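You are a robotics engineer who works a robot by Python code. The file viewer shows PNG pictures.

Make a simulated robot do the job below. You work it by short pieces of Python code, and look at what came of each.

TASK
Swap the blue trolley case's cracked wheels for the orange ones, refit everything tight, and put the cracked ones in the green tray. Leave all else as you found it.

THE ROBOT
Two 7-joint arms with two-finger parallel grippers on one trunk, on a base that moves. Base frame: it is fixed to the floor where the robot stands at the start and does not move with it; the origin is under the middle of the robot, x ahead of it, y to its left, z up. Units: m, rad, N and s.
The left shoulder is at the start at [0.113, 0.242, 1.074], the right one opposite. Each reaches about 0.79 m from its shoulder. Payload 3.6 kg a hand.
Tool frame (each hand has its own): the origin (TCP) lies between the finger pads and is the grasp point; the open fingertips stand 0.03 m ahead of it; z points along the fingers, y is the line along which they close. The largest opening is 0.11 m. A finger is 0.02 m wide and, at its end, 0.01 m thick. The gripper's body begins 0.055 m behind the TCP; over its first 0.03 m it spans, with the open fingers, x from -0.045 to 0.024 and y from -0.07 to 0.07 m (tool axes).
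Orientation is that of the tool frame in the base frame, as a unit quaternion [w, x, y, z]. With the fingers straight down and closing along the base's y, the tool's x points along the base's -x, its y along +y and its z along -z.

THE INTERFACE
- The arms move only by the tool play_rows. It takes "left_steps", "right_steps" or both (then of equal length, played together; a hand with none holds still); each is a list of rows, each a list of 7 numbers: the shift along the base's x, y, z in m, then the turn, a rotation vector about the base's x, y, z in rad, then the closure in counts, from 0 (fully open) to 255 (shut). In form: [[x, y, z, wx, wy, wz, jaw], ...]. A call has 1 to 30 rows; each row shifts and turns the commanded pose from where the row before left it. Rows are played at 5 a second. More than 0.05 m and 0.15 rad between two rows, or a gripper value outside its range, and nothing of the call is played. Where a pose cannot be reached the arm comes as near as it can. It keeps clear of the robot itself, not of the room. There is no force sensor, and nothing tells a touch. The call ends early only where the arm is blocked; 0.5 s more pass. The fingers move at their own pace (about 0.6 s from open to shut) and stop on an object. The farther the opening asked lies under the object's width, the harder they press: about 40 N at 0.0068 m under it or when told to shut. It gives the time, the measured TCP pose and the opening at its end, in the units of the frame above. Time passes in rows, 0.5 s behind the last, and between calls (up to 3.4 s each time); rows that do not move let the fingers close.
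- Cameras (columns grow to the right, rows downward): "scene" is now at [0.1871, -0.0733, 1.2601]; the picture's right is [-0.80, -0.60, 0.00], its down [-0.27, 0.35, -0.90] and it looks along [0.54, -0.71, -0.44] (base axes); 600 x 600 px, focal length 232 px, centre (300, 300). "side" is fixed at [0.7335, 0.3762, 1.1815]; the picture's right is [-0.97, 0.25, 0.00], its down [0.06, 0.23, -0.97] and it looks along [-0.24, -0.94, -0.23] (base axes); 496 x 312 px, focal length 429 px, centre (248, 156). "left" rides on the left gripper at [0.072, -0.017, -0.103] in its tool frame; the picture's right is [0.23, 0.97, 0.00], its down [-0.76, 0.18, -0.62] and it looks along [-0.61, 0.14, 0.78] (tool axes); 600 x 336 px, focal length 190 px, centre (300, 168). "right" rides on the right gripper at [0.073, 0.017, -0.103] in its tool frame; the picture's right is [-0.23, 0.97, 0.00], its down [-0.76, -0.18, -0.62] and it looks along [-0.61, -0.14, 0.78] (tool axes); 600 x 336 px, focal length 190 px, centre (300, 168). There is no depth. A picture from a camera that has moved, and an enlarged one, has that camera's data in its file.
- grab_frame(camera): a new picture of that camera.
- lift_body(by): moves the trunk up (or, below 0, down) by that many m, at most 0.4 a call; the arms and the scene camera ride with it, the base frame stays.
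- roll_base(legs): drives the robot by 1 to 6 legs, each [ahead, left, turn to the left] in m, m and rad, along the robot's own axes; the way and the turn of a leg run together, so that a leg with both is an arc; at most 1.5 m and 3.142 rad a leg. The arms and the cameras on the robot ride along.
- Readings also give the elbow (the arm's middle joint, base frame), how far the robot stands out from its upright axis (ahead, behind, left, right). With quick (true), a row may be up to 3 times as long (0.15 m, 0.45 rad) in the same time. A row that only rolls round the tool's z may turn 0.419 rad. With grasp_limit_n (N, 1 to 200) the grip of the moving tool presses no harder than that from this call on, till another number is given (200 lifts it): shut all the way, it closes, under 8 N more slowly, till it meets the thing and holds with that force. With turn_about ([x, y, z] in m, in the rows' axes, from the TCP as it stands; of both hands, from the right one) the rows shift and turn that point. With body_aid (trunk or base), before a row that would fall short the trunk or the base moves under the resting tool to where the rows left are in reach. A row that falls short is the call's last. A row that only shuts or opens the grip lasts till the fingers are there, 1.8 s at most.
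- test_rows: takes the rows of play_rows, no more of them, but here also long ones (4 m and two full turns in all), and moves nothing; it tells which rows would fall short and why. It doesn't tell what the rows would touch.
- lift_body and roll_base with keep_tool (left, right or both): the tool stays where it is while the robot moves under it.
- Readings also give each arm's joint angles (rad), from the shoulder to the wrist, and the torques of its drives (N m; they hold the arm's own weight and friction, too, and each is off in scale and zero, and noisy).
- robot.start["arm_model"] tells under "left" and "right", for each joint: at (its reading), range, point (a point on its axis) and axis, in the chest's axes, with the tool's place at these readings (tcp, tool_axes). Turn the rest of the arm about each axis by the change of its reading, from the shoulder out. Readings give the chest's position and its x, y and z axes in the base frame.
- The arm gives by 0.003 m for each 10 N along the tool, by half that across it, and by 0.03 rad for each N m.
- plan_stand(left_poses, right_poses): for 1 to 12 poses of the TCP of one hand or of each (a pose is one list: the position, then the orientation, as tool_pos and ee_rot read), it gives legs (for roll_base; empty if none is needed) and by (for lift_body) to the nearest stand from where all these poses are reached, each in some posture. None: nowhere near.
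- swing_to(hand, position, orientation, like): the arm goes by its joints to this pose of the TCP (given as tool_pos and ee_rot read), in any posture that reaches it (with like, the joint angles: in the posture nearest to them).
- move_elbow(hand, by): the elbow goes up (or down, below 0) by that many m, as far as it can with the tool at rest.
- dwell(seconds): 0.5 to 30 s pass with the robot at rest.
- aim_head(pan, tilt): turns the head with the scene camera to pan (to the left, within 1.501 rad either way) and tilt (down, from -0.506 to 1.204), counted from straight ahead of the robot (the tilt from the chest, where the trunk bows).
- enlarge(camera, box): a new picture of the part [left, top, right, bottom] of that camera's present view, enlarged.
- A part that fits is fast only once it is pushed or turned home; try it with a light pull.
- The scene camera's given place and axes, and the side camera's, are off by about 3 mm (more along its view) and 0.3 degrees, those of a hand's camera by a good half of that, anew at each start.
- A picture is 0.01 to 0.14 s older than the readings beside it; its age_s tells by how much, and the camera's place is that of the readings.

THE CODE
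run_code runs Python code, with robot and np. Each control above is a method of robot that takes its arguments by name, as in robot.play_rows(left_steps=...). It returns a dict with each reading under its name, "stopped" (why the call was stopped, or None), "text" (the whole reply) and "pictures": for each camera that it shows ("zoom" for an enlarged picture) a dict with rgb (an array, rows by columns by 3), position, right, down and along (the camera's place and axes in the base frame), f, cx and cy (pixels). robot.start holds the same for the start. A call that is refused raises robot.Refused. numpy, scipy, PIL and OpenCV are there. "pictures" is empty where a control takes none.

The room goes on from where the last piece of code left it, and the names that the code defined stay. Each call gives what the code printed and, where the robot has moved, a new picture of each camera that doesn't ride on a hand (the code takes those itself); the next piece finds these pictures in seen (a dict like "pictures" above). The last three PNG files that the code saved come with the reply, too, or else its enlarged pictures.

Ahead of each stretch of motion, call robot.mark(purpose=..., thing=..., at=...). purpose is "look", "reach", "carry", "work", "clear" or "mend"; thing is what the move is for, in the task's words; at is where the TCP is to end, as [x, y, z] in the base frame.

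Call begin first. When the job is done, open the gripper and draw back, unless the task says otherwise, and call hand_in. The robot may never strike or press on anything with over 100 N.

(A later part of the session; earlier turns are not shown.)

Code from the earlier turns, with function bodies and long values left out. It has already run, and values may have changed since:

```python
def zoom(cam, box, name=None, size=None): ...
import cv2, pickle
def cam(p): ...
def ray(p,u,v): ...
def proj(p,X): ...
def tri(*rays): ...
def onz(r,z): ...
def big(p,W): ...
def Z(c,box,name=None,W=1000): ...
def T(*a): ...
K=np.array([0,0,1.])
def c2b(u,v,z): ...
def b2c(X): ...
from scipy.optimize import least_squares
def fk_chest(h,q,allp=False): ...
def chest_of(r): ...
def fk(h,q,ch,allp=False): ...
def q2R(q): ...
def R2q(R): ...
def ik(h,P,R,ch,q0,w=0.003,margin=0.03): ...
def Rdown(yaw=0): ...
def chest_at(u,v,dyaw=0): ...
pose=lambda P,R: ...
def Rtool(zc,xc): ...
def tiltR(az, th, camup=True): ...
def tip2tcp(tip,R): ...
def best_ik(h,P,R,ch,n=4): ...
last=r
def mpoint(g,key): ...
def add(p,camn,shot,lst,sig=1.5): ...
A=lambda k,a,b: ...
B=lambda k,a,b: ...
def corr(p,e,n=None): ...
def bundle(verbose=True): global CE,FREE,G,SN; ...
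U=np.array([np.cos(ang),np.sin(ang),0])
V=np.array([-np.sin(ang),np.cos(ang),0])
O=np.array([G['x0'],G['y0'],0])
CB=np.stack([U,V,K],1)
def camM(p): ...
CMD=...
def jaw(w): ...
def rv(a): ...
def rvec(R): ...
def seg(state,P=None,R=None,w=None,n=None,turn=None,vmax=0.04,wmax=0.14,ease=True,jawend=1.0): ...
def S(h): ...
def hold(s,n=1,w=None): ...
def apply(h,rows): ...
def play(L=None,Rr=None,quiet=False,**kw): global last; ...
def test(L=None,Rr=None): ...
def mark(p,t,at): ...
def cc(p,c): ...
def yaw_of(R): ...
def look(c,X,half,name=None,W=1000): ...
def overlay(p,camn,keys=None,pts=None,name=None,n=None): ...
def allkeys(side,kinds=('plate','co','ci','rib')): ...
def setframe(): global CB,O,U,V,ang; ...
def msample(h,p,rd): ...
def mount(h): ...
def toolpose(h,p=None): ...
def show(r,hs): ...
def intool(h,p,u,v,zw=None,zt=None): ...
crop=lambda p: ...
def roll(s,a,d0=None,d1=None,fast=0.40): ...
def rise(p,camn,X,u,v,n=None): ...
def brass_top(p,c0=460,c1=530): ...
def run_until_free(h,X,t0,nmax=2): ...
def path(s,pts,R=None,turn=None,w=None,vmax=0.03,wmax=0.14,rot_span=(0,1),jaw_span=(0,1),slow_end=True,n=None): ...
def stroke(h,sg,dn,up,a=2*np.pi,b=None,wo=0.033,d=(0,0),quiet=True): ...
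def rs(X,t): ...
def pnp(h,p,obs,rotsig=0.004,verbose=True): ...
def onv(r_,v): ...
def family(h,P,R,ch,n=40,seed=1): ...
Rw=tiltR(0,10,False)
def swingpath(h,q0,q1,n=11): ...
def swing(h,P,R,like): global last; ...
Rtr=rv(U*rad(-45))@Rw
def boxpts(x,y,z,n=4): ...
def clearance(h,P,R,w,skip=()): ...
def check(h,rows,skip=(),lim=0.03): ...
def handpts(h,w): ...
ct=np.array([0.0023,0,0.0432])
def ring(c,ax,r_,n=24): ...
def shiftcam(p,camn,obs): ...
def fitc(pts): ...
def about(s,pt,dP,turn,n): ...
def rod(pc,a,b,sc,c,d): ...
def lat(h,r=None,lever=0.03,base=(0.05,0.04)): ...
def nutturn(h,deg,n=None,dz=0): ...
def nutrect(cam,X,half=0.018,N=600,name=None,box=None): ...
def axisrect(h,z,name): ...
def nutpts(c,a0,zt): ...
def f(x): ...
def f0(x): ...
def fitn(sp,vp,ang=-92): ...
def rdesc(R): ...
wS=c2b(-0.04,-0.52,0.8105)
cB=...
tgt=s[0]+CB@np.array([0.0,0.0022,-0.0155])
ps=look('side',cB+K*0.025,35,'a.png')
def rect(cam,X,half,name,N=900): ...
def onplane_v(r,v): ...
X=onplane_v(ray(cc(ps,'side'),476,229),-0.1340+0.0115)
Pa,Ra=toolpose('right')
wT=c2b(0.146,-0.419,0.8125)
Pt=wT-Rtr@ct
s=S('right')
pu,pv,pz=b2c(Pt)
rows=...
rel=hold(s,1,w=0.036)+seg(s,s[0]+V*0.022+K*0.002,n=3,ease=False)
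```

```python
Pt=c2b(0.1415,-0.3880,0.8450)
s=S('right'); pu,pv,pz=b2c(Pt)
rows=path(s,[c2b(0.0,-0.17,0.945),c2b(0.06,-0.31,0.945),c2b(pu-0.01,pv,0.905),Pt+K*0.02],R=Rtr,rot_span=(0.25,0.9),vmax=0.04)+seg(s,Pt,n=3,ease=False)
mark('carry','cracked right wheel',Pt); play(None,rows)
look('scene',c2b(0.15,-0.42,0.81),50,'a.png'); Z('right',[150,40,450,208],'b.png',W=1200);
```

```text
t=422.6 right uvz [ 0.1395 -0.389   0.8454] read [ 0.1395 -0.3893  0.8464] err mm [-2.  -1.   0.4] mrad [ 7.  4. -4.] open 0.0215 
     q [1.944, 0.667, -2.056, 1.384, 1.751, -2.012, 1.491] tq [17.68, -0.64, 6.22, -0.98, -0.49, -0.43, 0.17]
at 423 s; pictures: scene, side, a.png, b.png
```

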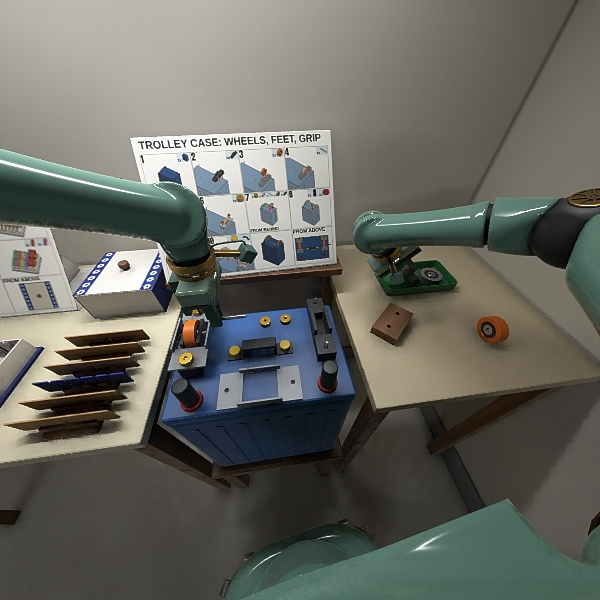

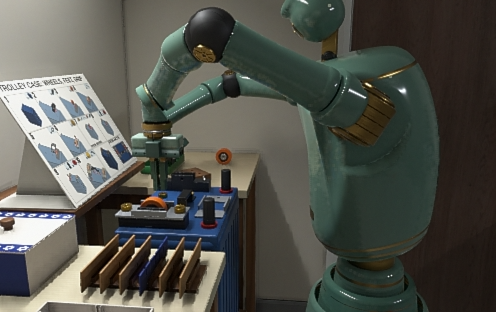

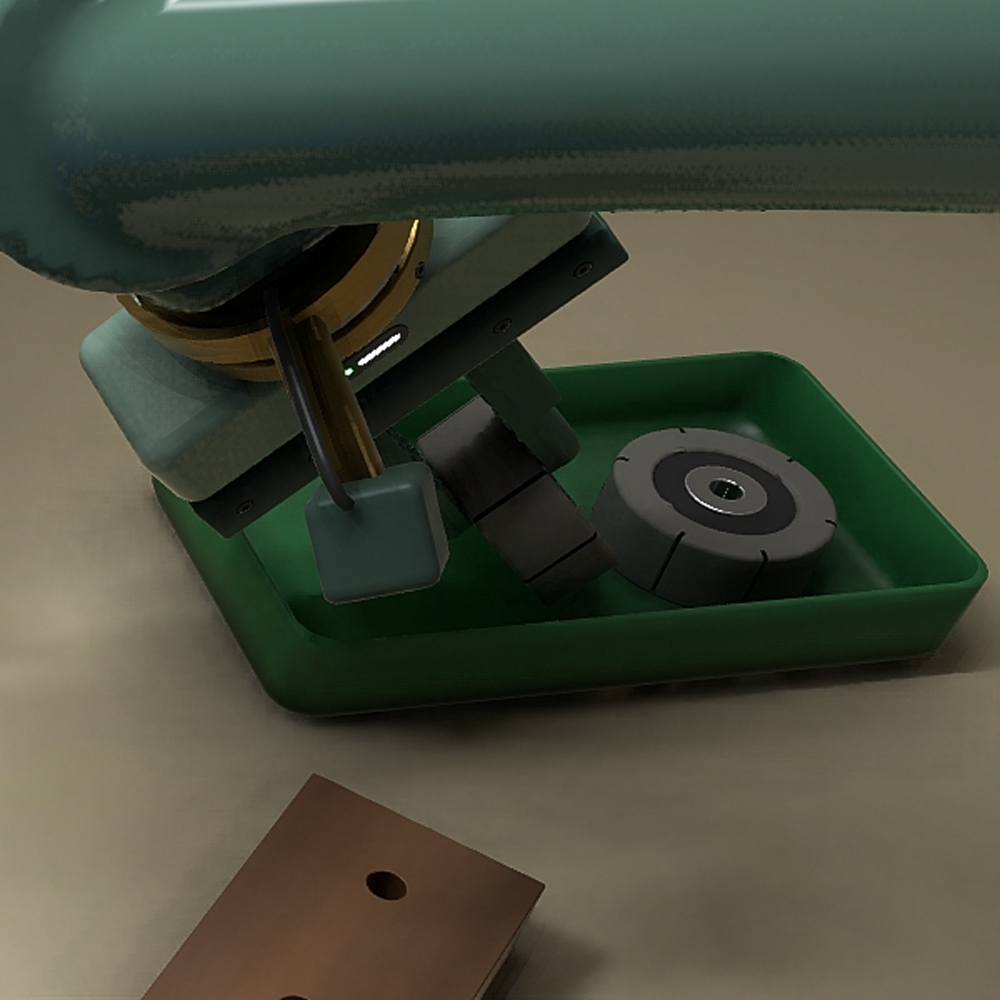

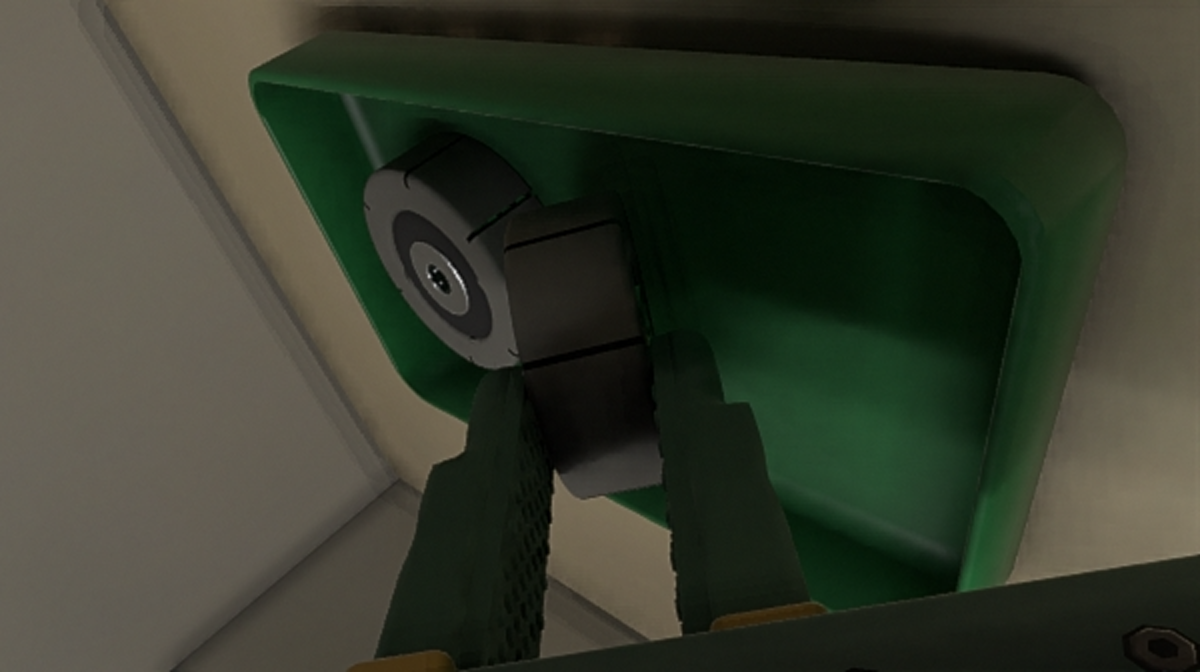

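```python
s=S('right'); mark('clear','cracked right wheel',s[0]+V*0.022+K*0.001)
rel=seg(s,s[0]-K*0.001,n=1)+hold(s,1,w=0.036)+seg(s,s[0]+V*0.022+K*0.001,n=4,ease=False)
play(None,rel)
look('scene',c2b(0.15,-0.42,0.81),50,'a.png'); Z('right',[150,40,450,208],'b.png',W=1200); ps=look('side',wS,30,'c.png')
```

```text
t=424.3 right uvz [ 0.1412 -0.3673  0.8453] read [ 0.1412 -0.3679  0.8453] err mm [-0.3 -1.3  0.3] mrad [ 6.  4. -3.] open 0.0364 
     q [1.941, 0.616, -2.056, 1.37, 1.787, -2.037, 1.531] tq [17.65, -0.87, 5.88, -1.47, -0.33, -0.47, 0.18]
at 424 s; pictures: scene, side, a.png, b.png, c.png
```

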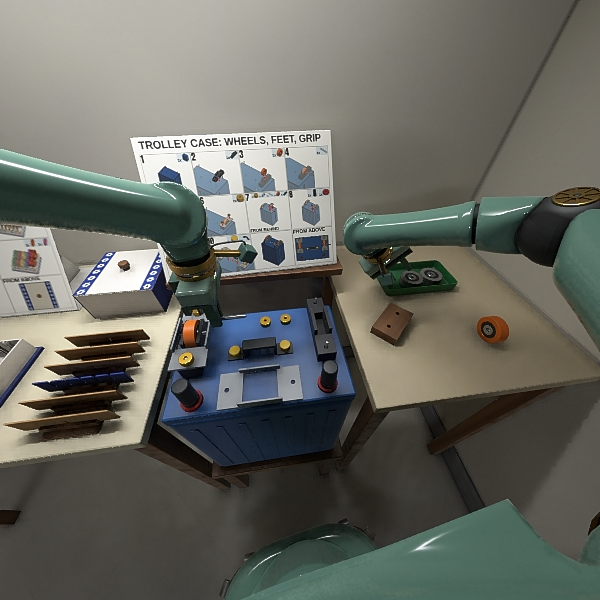

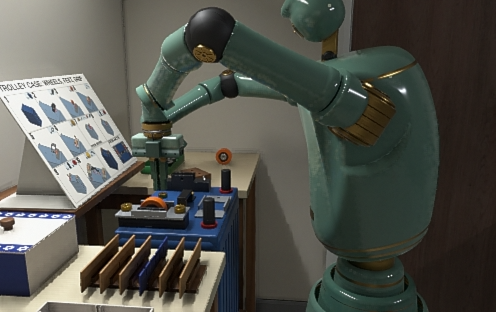

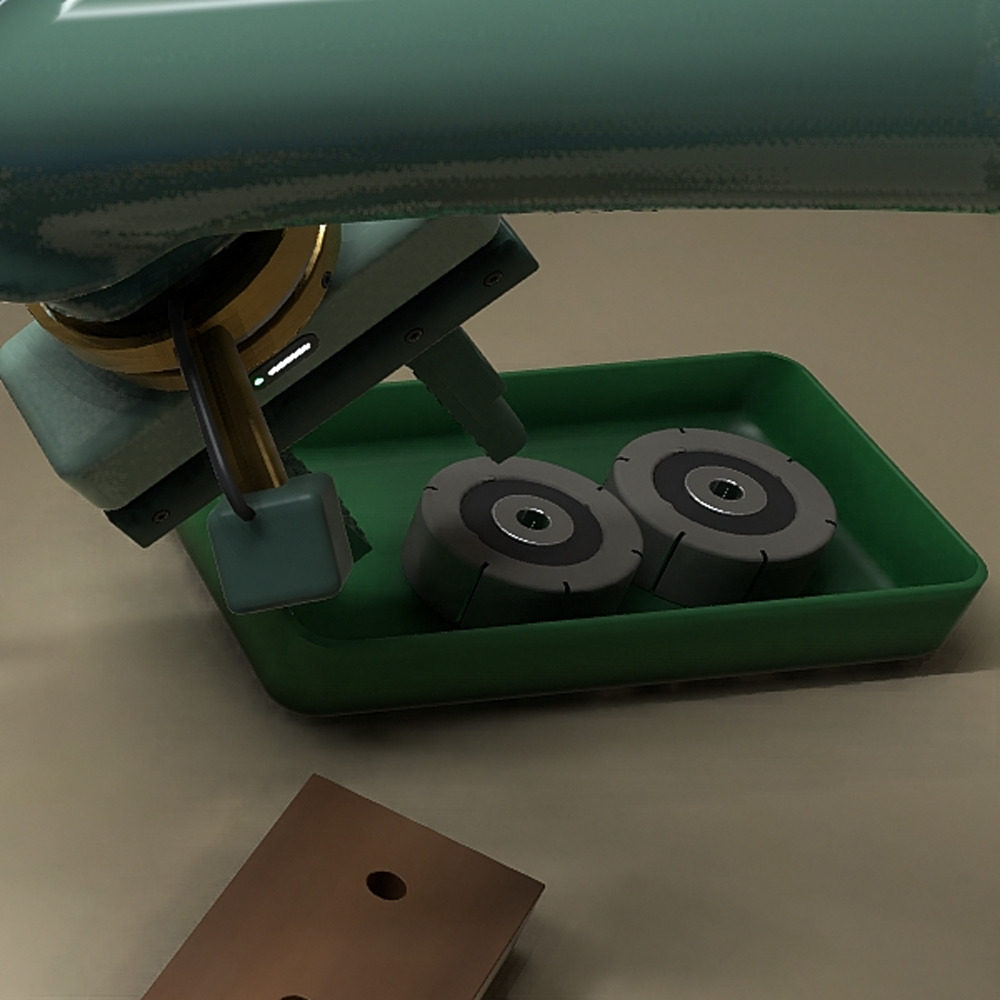

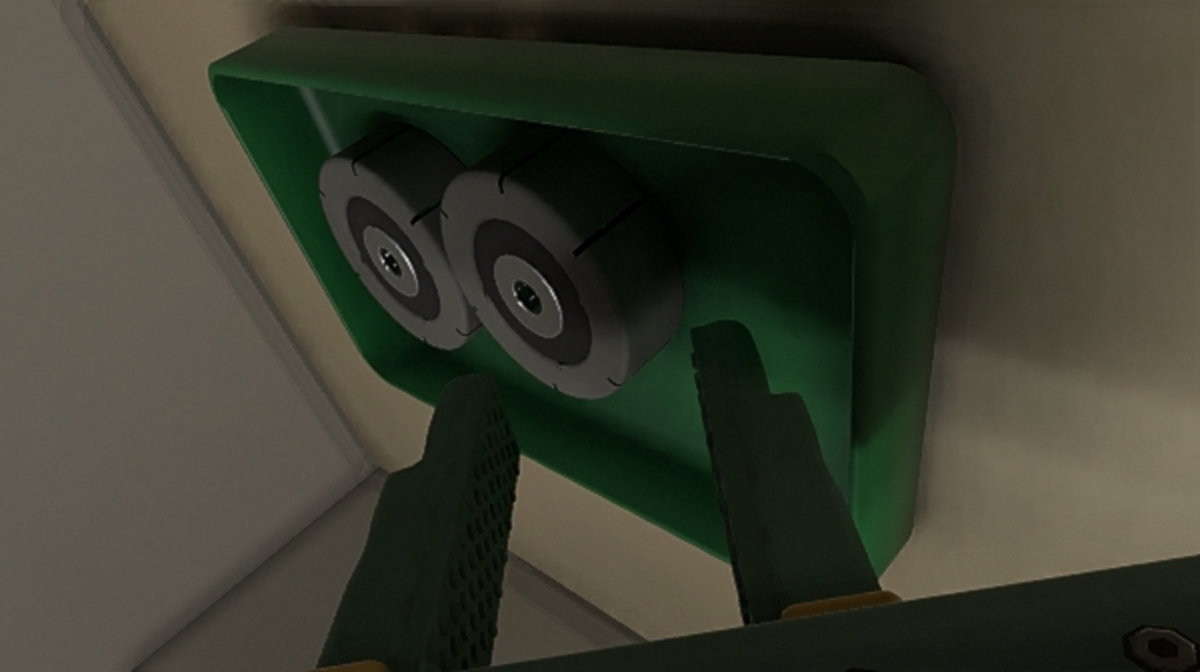

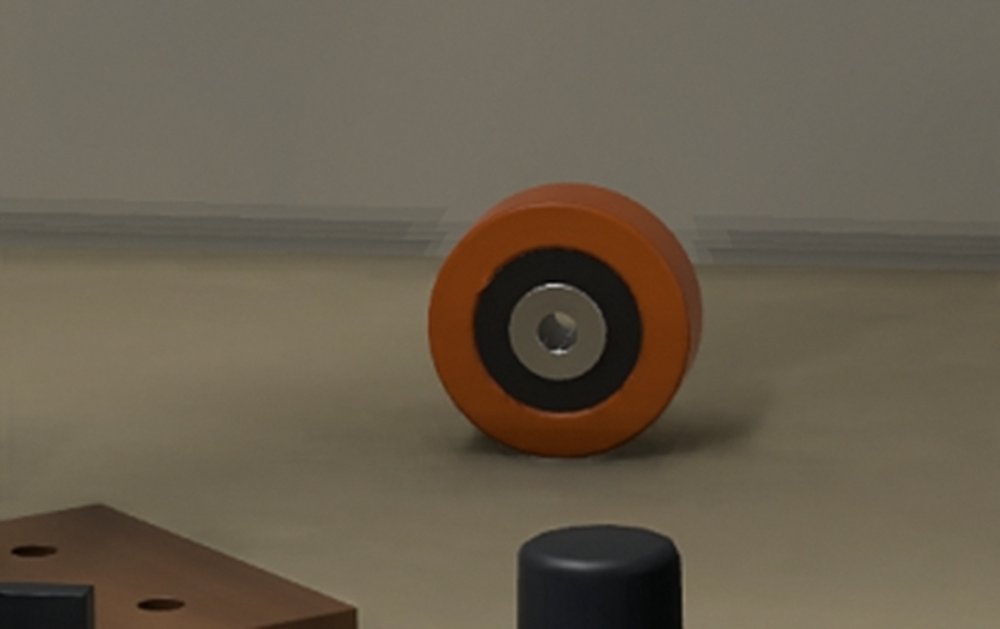

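```python
pc=look('scene',c2b(-0.056,-0.51,0.81),30,'a.png')
```

```text
at 424 s; pictures: a.png
```

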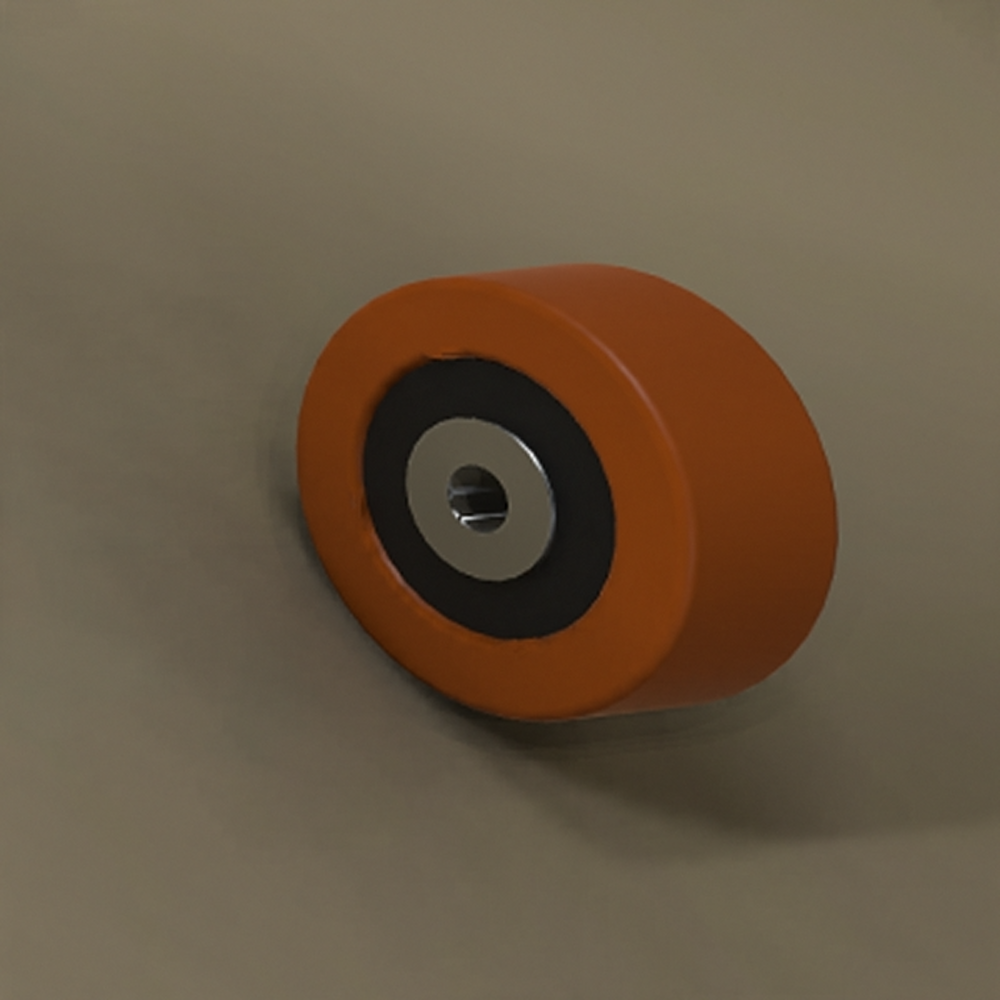

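```python
X,e=tri(ray(cc(ps,'side'),558,331),ray(cc(pc,'scene'),478,498)); print(b2c(X),e)
w2=X-V*0.0115; w2[2]=0.8095; ct2=np.array([0.0023,0,0.0445])
Pg=w2-Rw@ct2; print(b2c(Pg))
s=S('right'); u,v,z=b2c(s[0]); pu,pv,pz=b2c(Pg); tgt=Pg+K*0.024+U*0.001
rows=path(s,[c2b(u-0.012,v-0.003,z+0.035),c2b(0.07,-0.42,0.915),c2b(pu+0.015,pv+0.01,0.915),c2b(pu+0.001,pv,0.897),tgt],R=Rw,w=0.038,rot_span=(0.08,0.8),vmax=0.04)
print(len(rows),check('right',rows,skip=('case',),lim=0.04)); t_=test(None,rows); print(t_)
if t_.startswith('every') and max(e)<2:
    mark('reach','second orange wheel',tgt); play(None,rows)
    pr=Z('right',[200,60,400,172],'a.png',W=1200); ps=look('side',wS,30,'c.png')
```

```text
[-0.0559 -0.5077  0.81  ] [0.4, 0.4]
[-0.0614 -0.5192  0.8537]
10 {'shelf': (0.027, 0), 'rtable': (0.032, 0), 'tray': (0.003, 0), 'sheet': (0.02, 0)}
every row is in reach
t=427.0 right uvz [-0.0613 -0.5182  0.8758] read [-0.0619 -0.5199  0.8768] err mm [-1.   1.  -1.9] mrad [4. 1. 4.] open 0.0384 
     q [2.131, 1.761, -1.843, 2.005, 2.005, -1.738, 0.899] tq [5.79, -4.71, 7.03, 0.37, 0.0, 0.28, 0.09]
at 427 s; pictures: scene, side, a.png, c.png
```

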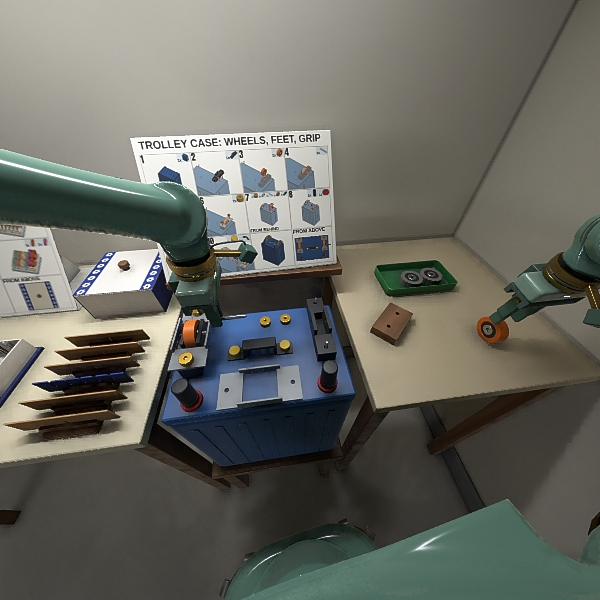

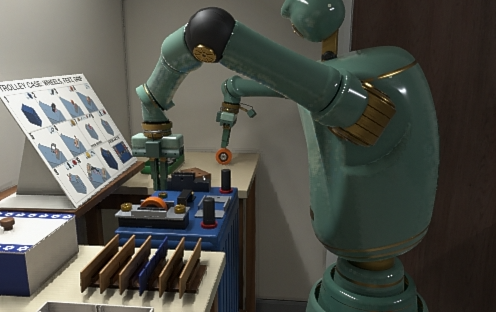

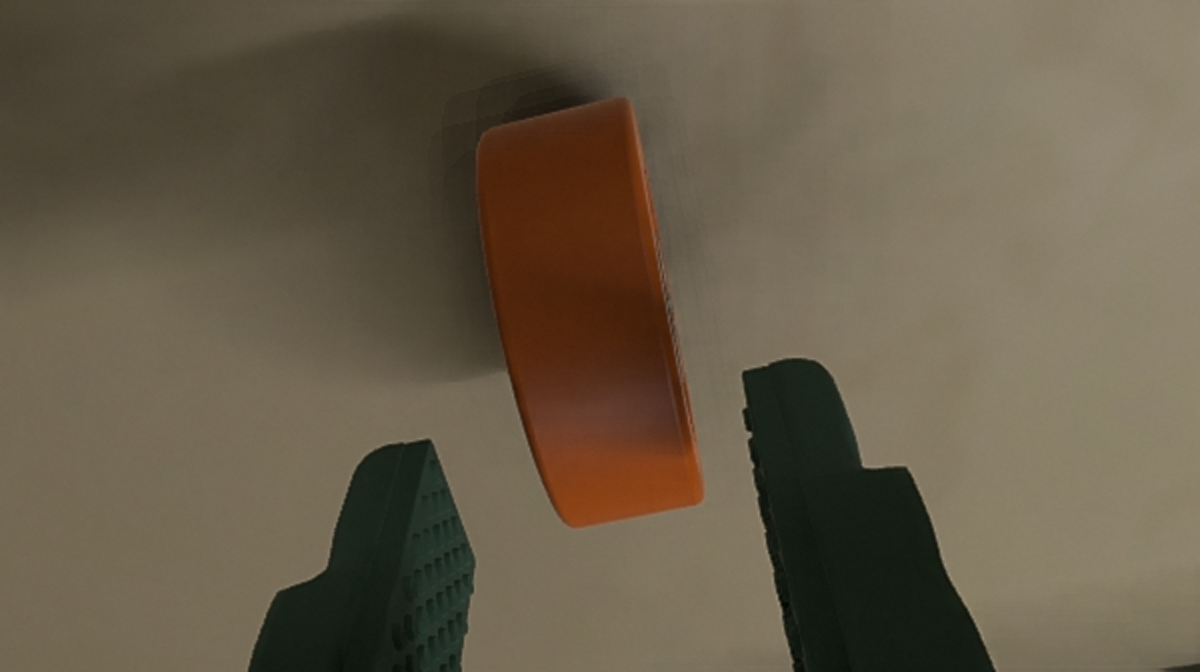

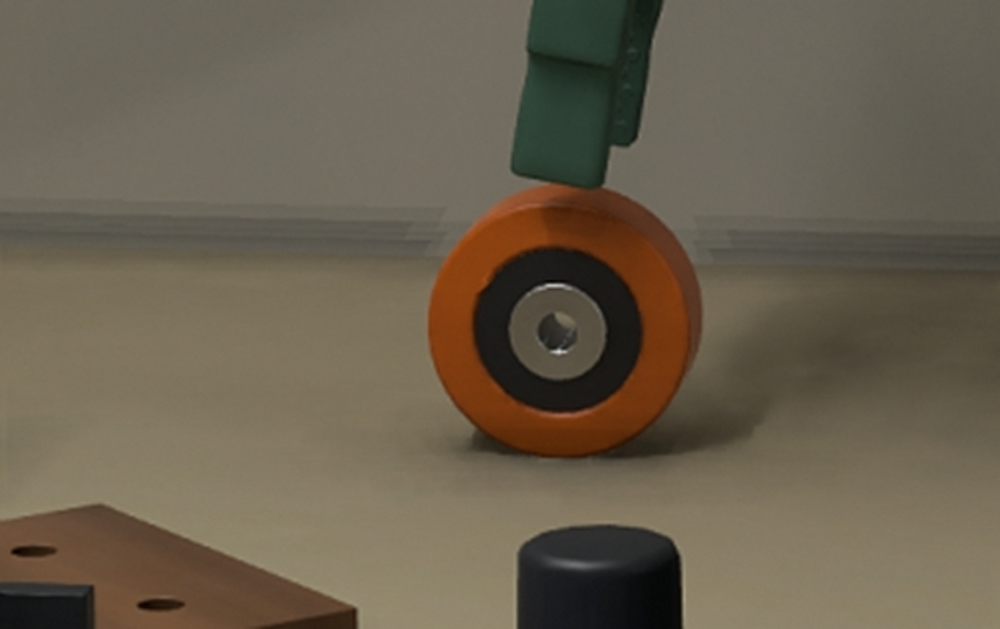

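```python
from scipy.spatial import ConvexHull
def wheelfit(p,cam,c0,mask=None,use=None,name=None):
    im=p['rgb'].astype(float); m=((im[...,0]>1.7*im[...,1])&(im[...,0]>25)).astype(np.uint8)
    m=cv2.morphologyEx(m,cv2.MORPH_OPEN,np.ones((3,3)))
    cs,_=cv2.findContours(m,cv2.RETR_EXTERNAL,cv2.CHAIN_APPROX_NONE); c=max(cs,key=cv2.contourArea)[:,0,:].astype(float)[::6]
    if use is not None: c=c[use(c)]
    pc_=cc(p,cam); th=np.linspace(0,2*np.pi,90,endpoint=False)
    def pts(x):
        R=rv([0,0,x[3]]); a=R@V; e=R@U; C=c0+CB@x[:3]
        return np.concatenate([C+a*w+r*(np.cos(th)[:,None]*e+np.sin(th)[:,None]*K) for w,r in((-.011,.0288),(-.0098,.03),(.0098,.03),(.011,.0288))])
    def f(x):
        H=ConvexHull(proj(pc_,pts(x))); d=(c@H.equations[:,:2].T+H.equations[:,2]).max(1)
        return np.r_[d/1.5,x[2]/0.0005,x[3]/0.05]
    r=least_squares(f,np.zeros(4),x_scale=[.001,.001,.001,.01],loss='soft_l1')
    C=c0+CB@r.x[:3]; print('wheel',b2c(C),'yaw deg',round(np.degrees(r.x[3]),1),'rms',round(float(np.sqrt(np.mean(r.fun[:-2]**2))*1.5),2))
    if name: overlay(p,cam,pts=pts(r.x)[::5],name=name)
    return C,r.x[3]
C,yw=wheelfit(pr,'right',w2,name='a.png'); Pa,Ra=toolpose('right',pr); dd=CB.T@((C-Ra@ct2)-Pa); print(dd)
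```

```text
wheel [-0.0516 -0.518   0.8053] yaw deg -1.1 rms 2.29
[ 0.0043 -0.     -0.0263]
at 427 s; pictures: a.png
```

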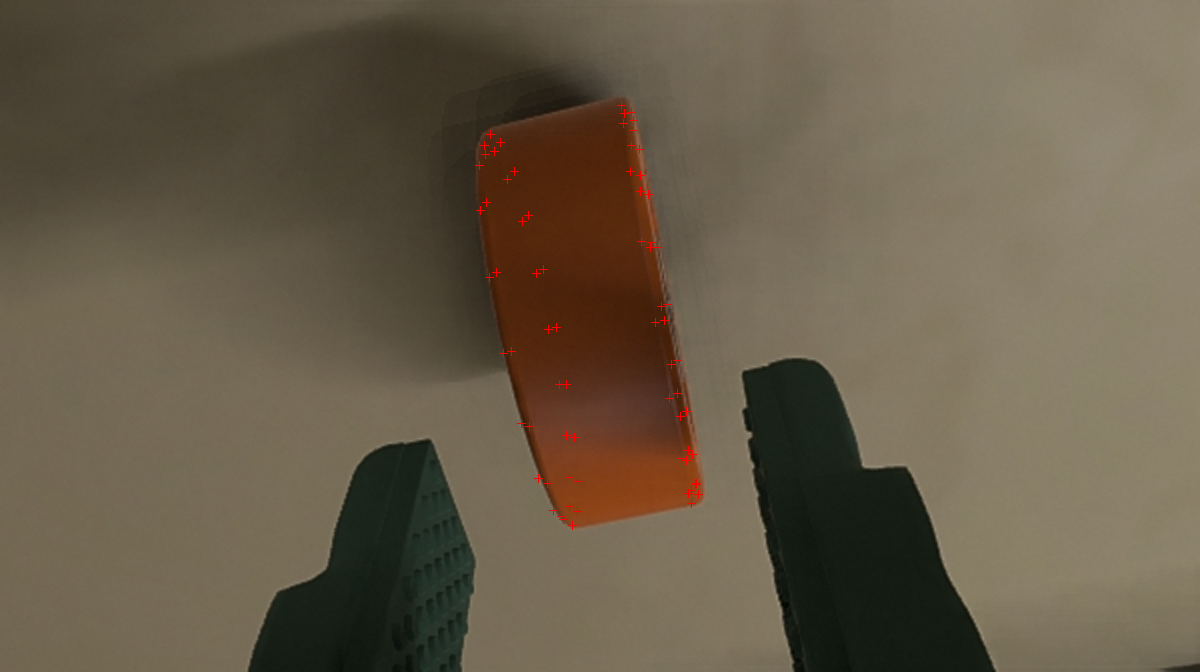

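```python
s=S('right'); tgt=s[0]+CB@np.array([0.0,0.0,-0.0222]); mark('reach','second orange wheel',tgt)
play(None,seg(s,tgt,n=3,ease=False)+hold(s,1)+hold(s,1,w=0.012))
look('side',wS,30,'c.png')
assert 0.020<last['right_opening']<0.023
s=S('right'); u,v,z=b2c(s[0]); tgt=c2b(-0.0052,-0.1325,0.9275)
rows=path(s,[c2b(u,v+0.003,z+0.04),c2b(-0.04,-0.42,0.935),c2b(-0.012,-0.20,0.95),c2b(-0.0052,-0.136,0.942),tgt],vmax=0.04)
print(len(rows),check('right',rows,skip=('case',),lim=0.04))
mark('carry','second orange wheel',tgt); play(None,rows)
ps=look('side',cB+K*0.025,35,'a.png'); pr=Z('right',[200,60,400,172],'b.png',W=1200)
```

```text
t=428.6 right uvz [-0.0614 -0.52    0.8545] read [-0.0613 -0.5199  0.8547] err mm [-1.  -0.8 -1. ] mrad [5. 3. 5.] open 0.0213 
     q [2.098, 1.756, -1.887, 1.997, 1.937, -1.642, 0.862] tq [5.64, -3.56, 6.75, 1.08, 0.1, 0.19, 0.15]
13 {'wB': (0.029, 12)}
t=431.7 right uvz [-0.0053 -0.1329  0.9251] read [-0.0055 -0.1319  0.9265] err mm [-0.1 -0.4 -2.4] mrad [5. 4. 2.] open 0.0213 
     q [2.143, 0.627, -1.805, 1.983, 2.115, -1.679, 1.96] tq [14.21, -0.27, 7.56, -1.1, 0.02, 0.08, 0.1]
at 432 s; pictures: scene, side, c.png, a.png, b.png
```

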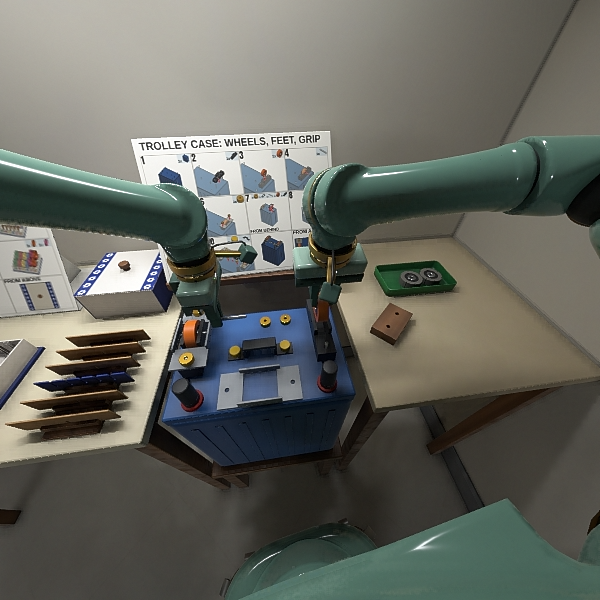

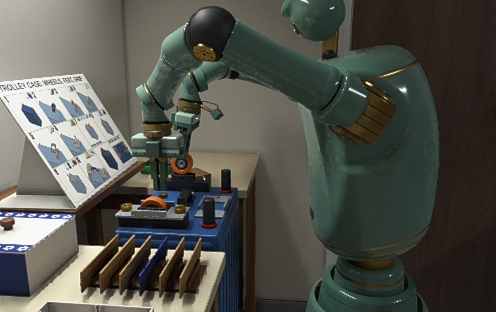

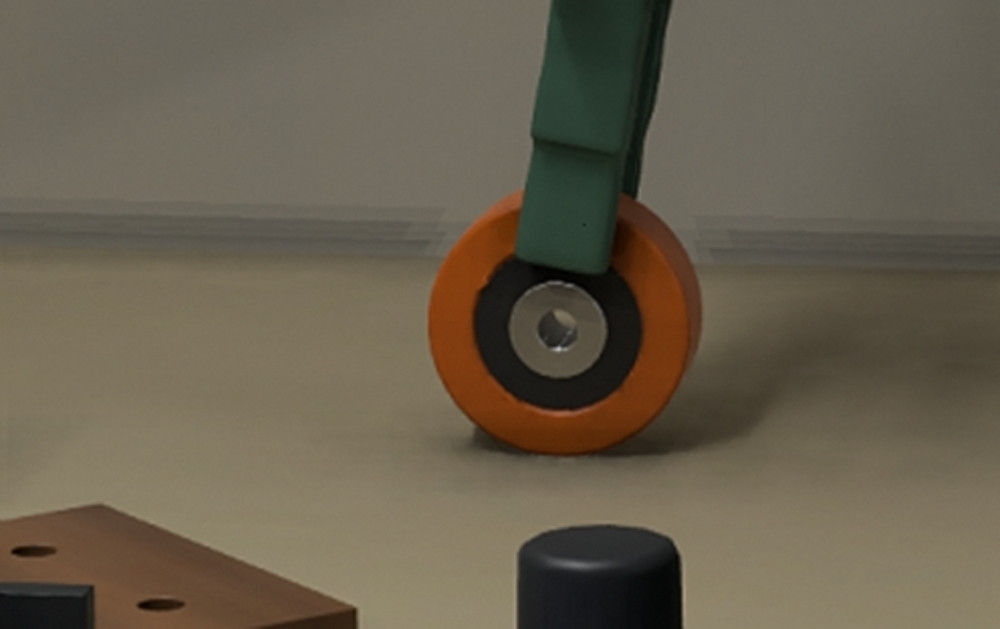

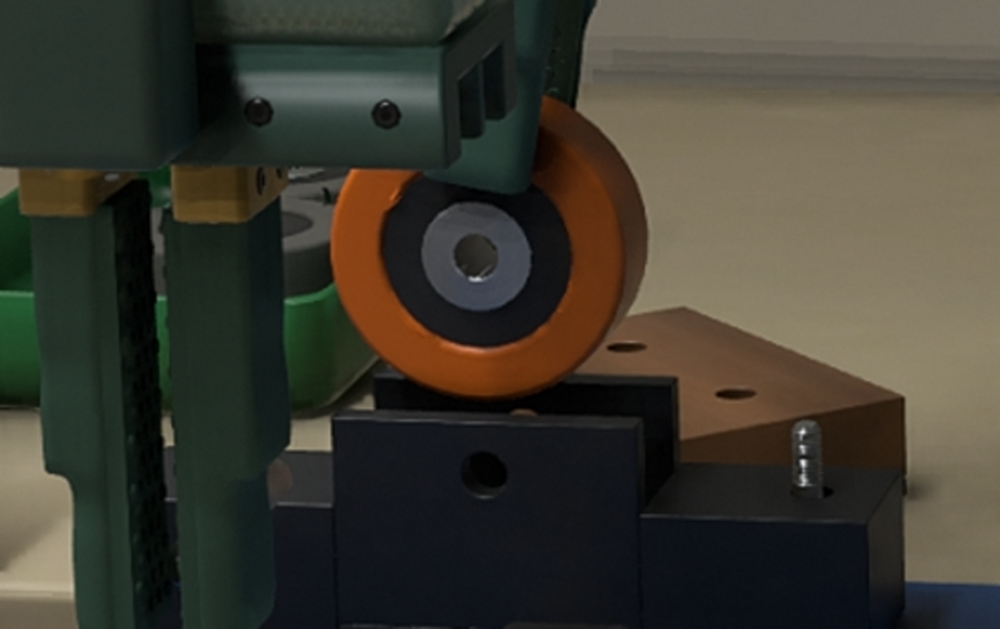

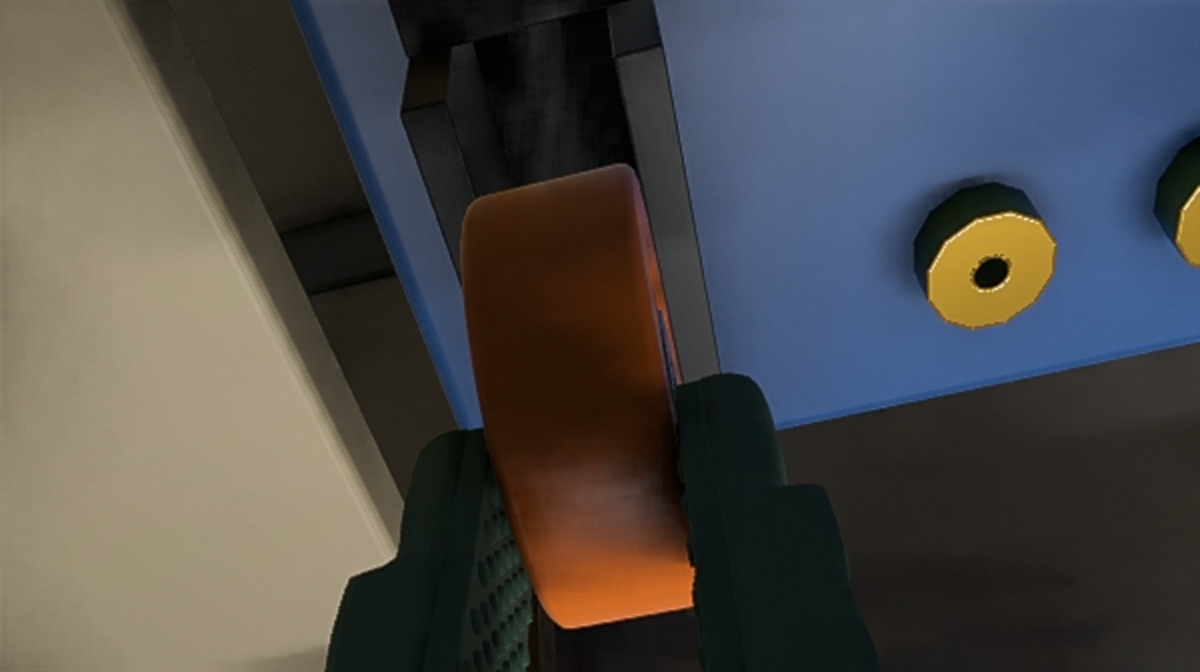

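```python
a=cc(ps,'side')
print('bore',b2c(onplane_v(ray(a,476,256),-0.1330+0.0115)),'hole',b2c(onplane_v(ray(a,485,473),-0.1152)))
for px in [(402,113),(446,101),(615,58),(663,46)]: print(px,intool('right',pr,*px,zw=0.8482))
pc=look('scene',c2b(0,-0.135,0.85),30,'b.png')
```

```text
bore [ 0.0004 -0.1215  0.8804] hole [-0.0015 -0.1152  0.8377]
(402, 113) (array([ 0.039 , -0.0197,  0.0712]), array([-0.0316, -0.1523,  0.8482]))
(446, 101) (array([ 0.0391, -0.0132,  0.0712]), array([-0.0317, -0.1458,  0.8482]))
(615, 58) (array([0.039 , 0.0109, 0.0713]), array([-0.0316, -0.1216,  0.8482]))
(663, 46) (array([0.0389, 0.0176, 0.0714]), array([-0.0316, -0.1149,  0.8482]))
at 432 s; pictures: b.png
```

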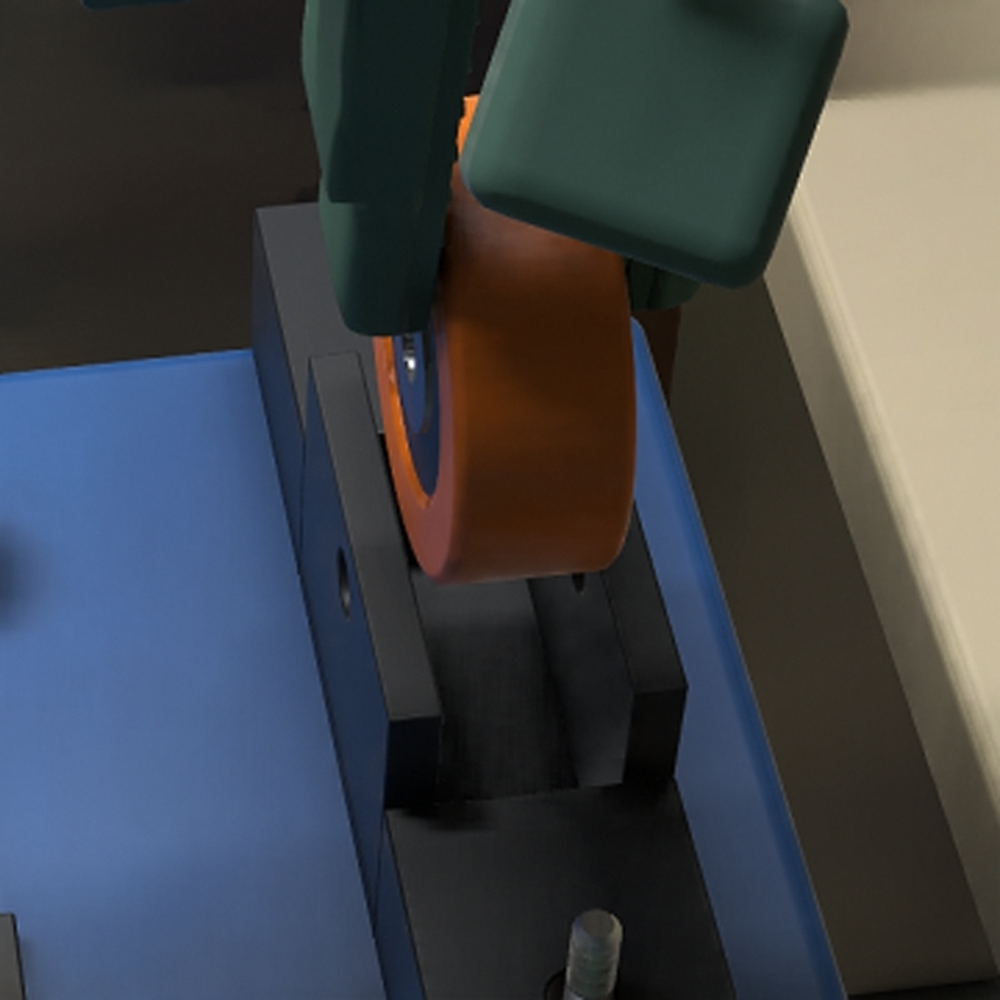

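```python
s=S('right'); tgt=s[0]+CB@np.array([-0.0016,-0.0008,-0.022]); mark('carry','second orange wheel',s[0]+CB@np.array([-0.0016,-0.0008,-0.0445]))
play(None,seg(s,s[0]+CB@np.array([-0.0016,-0.0008,-0.002]),n=1)+seg(s,tgt,n=3,ease=False)); print(lat('right',base=(0.0,0.12)))
ps=look('side',cB,25,'a.png'); pr=Z('right',[200,60,400,172],'b.png',W=1200)
```

```text
t=432.9 right uvz [-0.0093 -0.1334  0.9047] read [-0.0089 -0.1342  0.9055] err mm [-2.5 -0.1 -0.8] mrad [5. 4. 5.] open 0.0213 
     q [2.1, 0.632, -1.819, 2.002, 2.053, -1.649, 1.969] tq [15.24, -0.42, 7.46, -0.79, -0.04, 0.1, 0.11]
[-0.2  0. ]
at 433 s; pictures: scene, side, a.png, b.png
```

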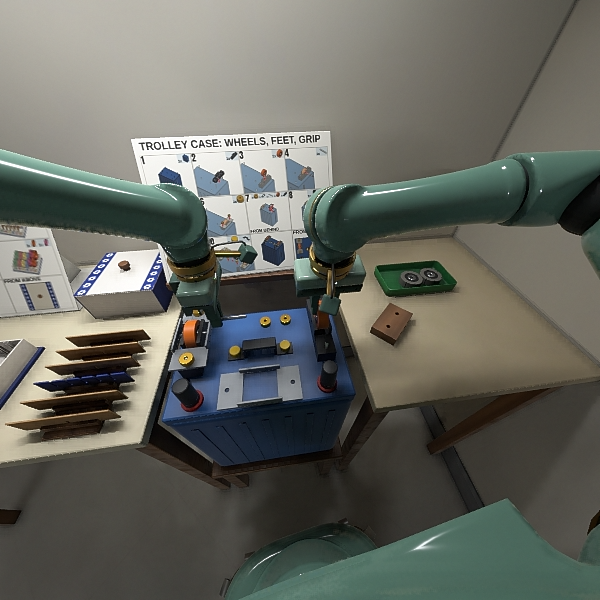

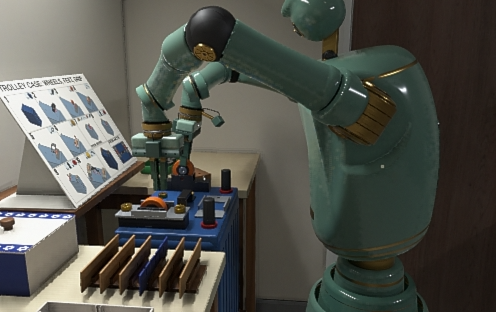

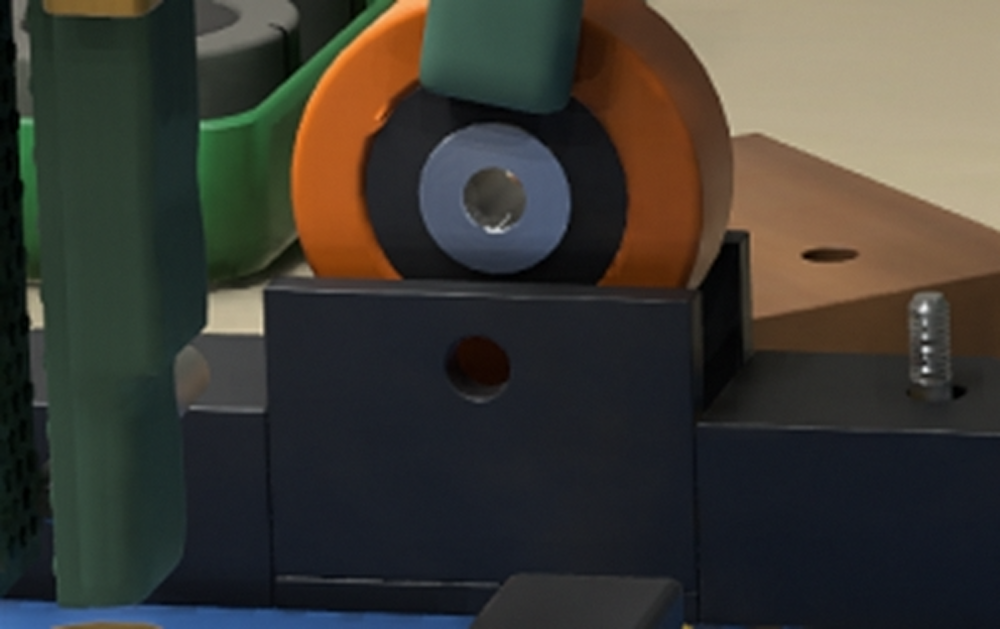

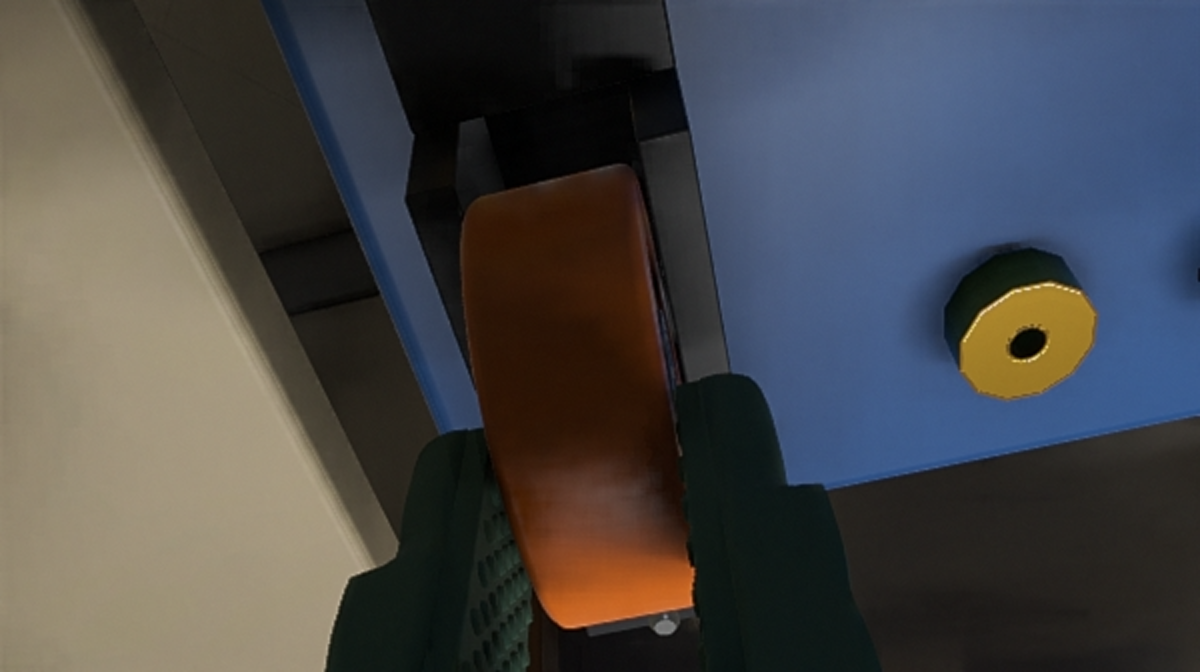

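```python
a=cc(ps,'side')
bo=b2c(onplane_v(ray(a,495,199),-0.1337+0.0117)); ho=b2c(onplane_v(ray(a,478,369),-0.1152)); print(bo,ho)
for px in [(405,203),(640,142),(690,130)]: print(px,intool('right',pr,*px,zw=0.8482))
s=S('right'); d=np.array([(ho[0]-bo[0])*0.7,-0.0003,0.8358-bo[2]]); print(d)
play(None,seg(s,s[0]+CB@d,n=4,ease=False)); print(lat('right',base=(0.0,0.12)))
ps=look('side',cB,25,'a.png'); pr=Z('right',[200,60,400,172],'b.png',W=1200)
```

```text
[-0.0029 -0.122   0.8604] [-0.0013 -0.1152  0.8373]
(405, 203) (array([ 0.0324, -0.0188,  0.0516]), array([-0.0323, -0.1521,  0.8482]))
(640, 142) (array([0.0327, 0.0126, 0.0517]), array([-0.0328, -0.1207,  0.8482]))
(690, 130) (array([0.0327, 0.019 , 0.0518]), array([-0.0328, -0.1143,  0.8482]))
[ 0.0011 -0.0003 -0.0246]
t=433.9 right uvz [-0.0073 -0.1346  0.8808] read [-0.0062 -0.1348  0.8815] err mm [-1.6 -1.  -0.1] mrad [5. 4. 4.] open 0.0213 
     q [2.046, 0.634, -1.834, 1.998, 1.977, -1.616, 1.963] tq [14.76, -0.03, 7.39, -0.23, -0.07, 0.09, 0.16]
[-0.3  0. ]
at 434 s; pictures: scene, side, a.png, b.png
```

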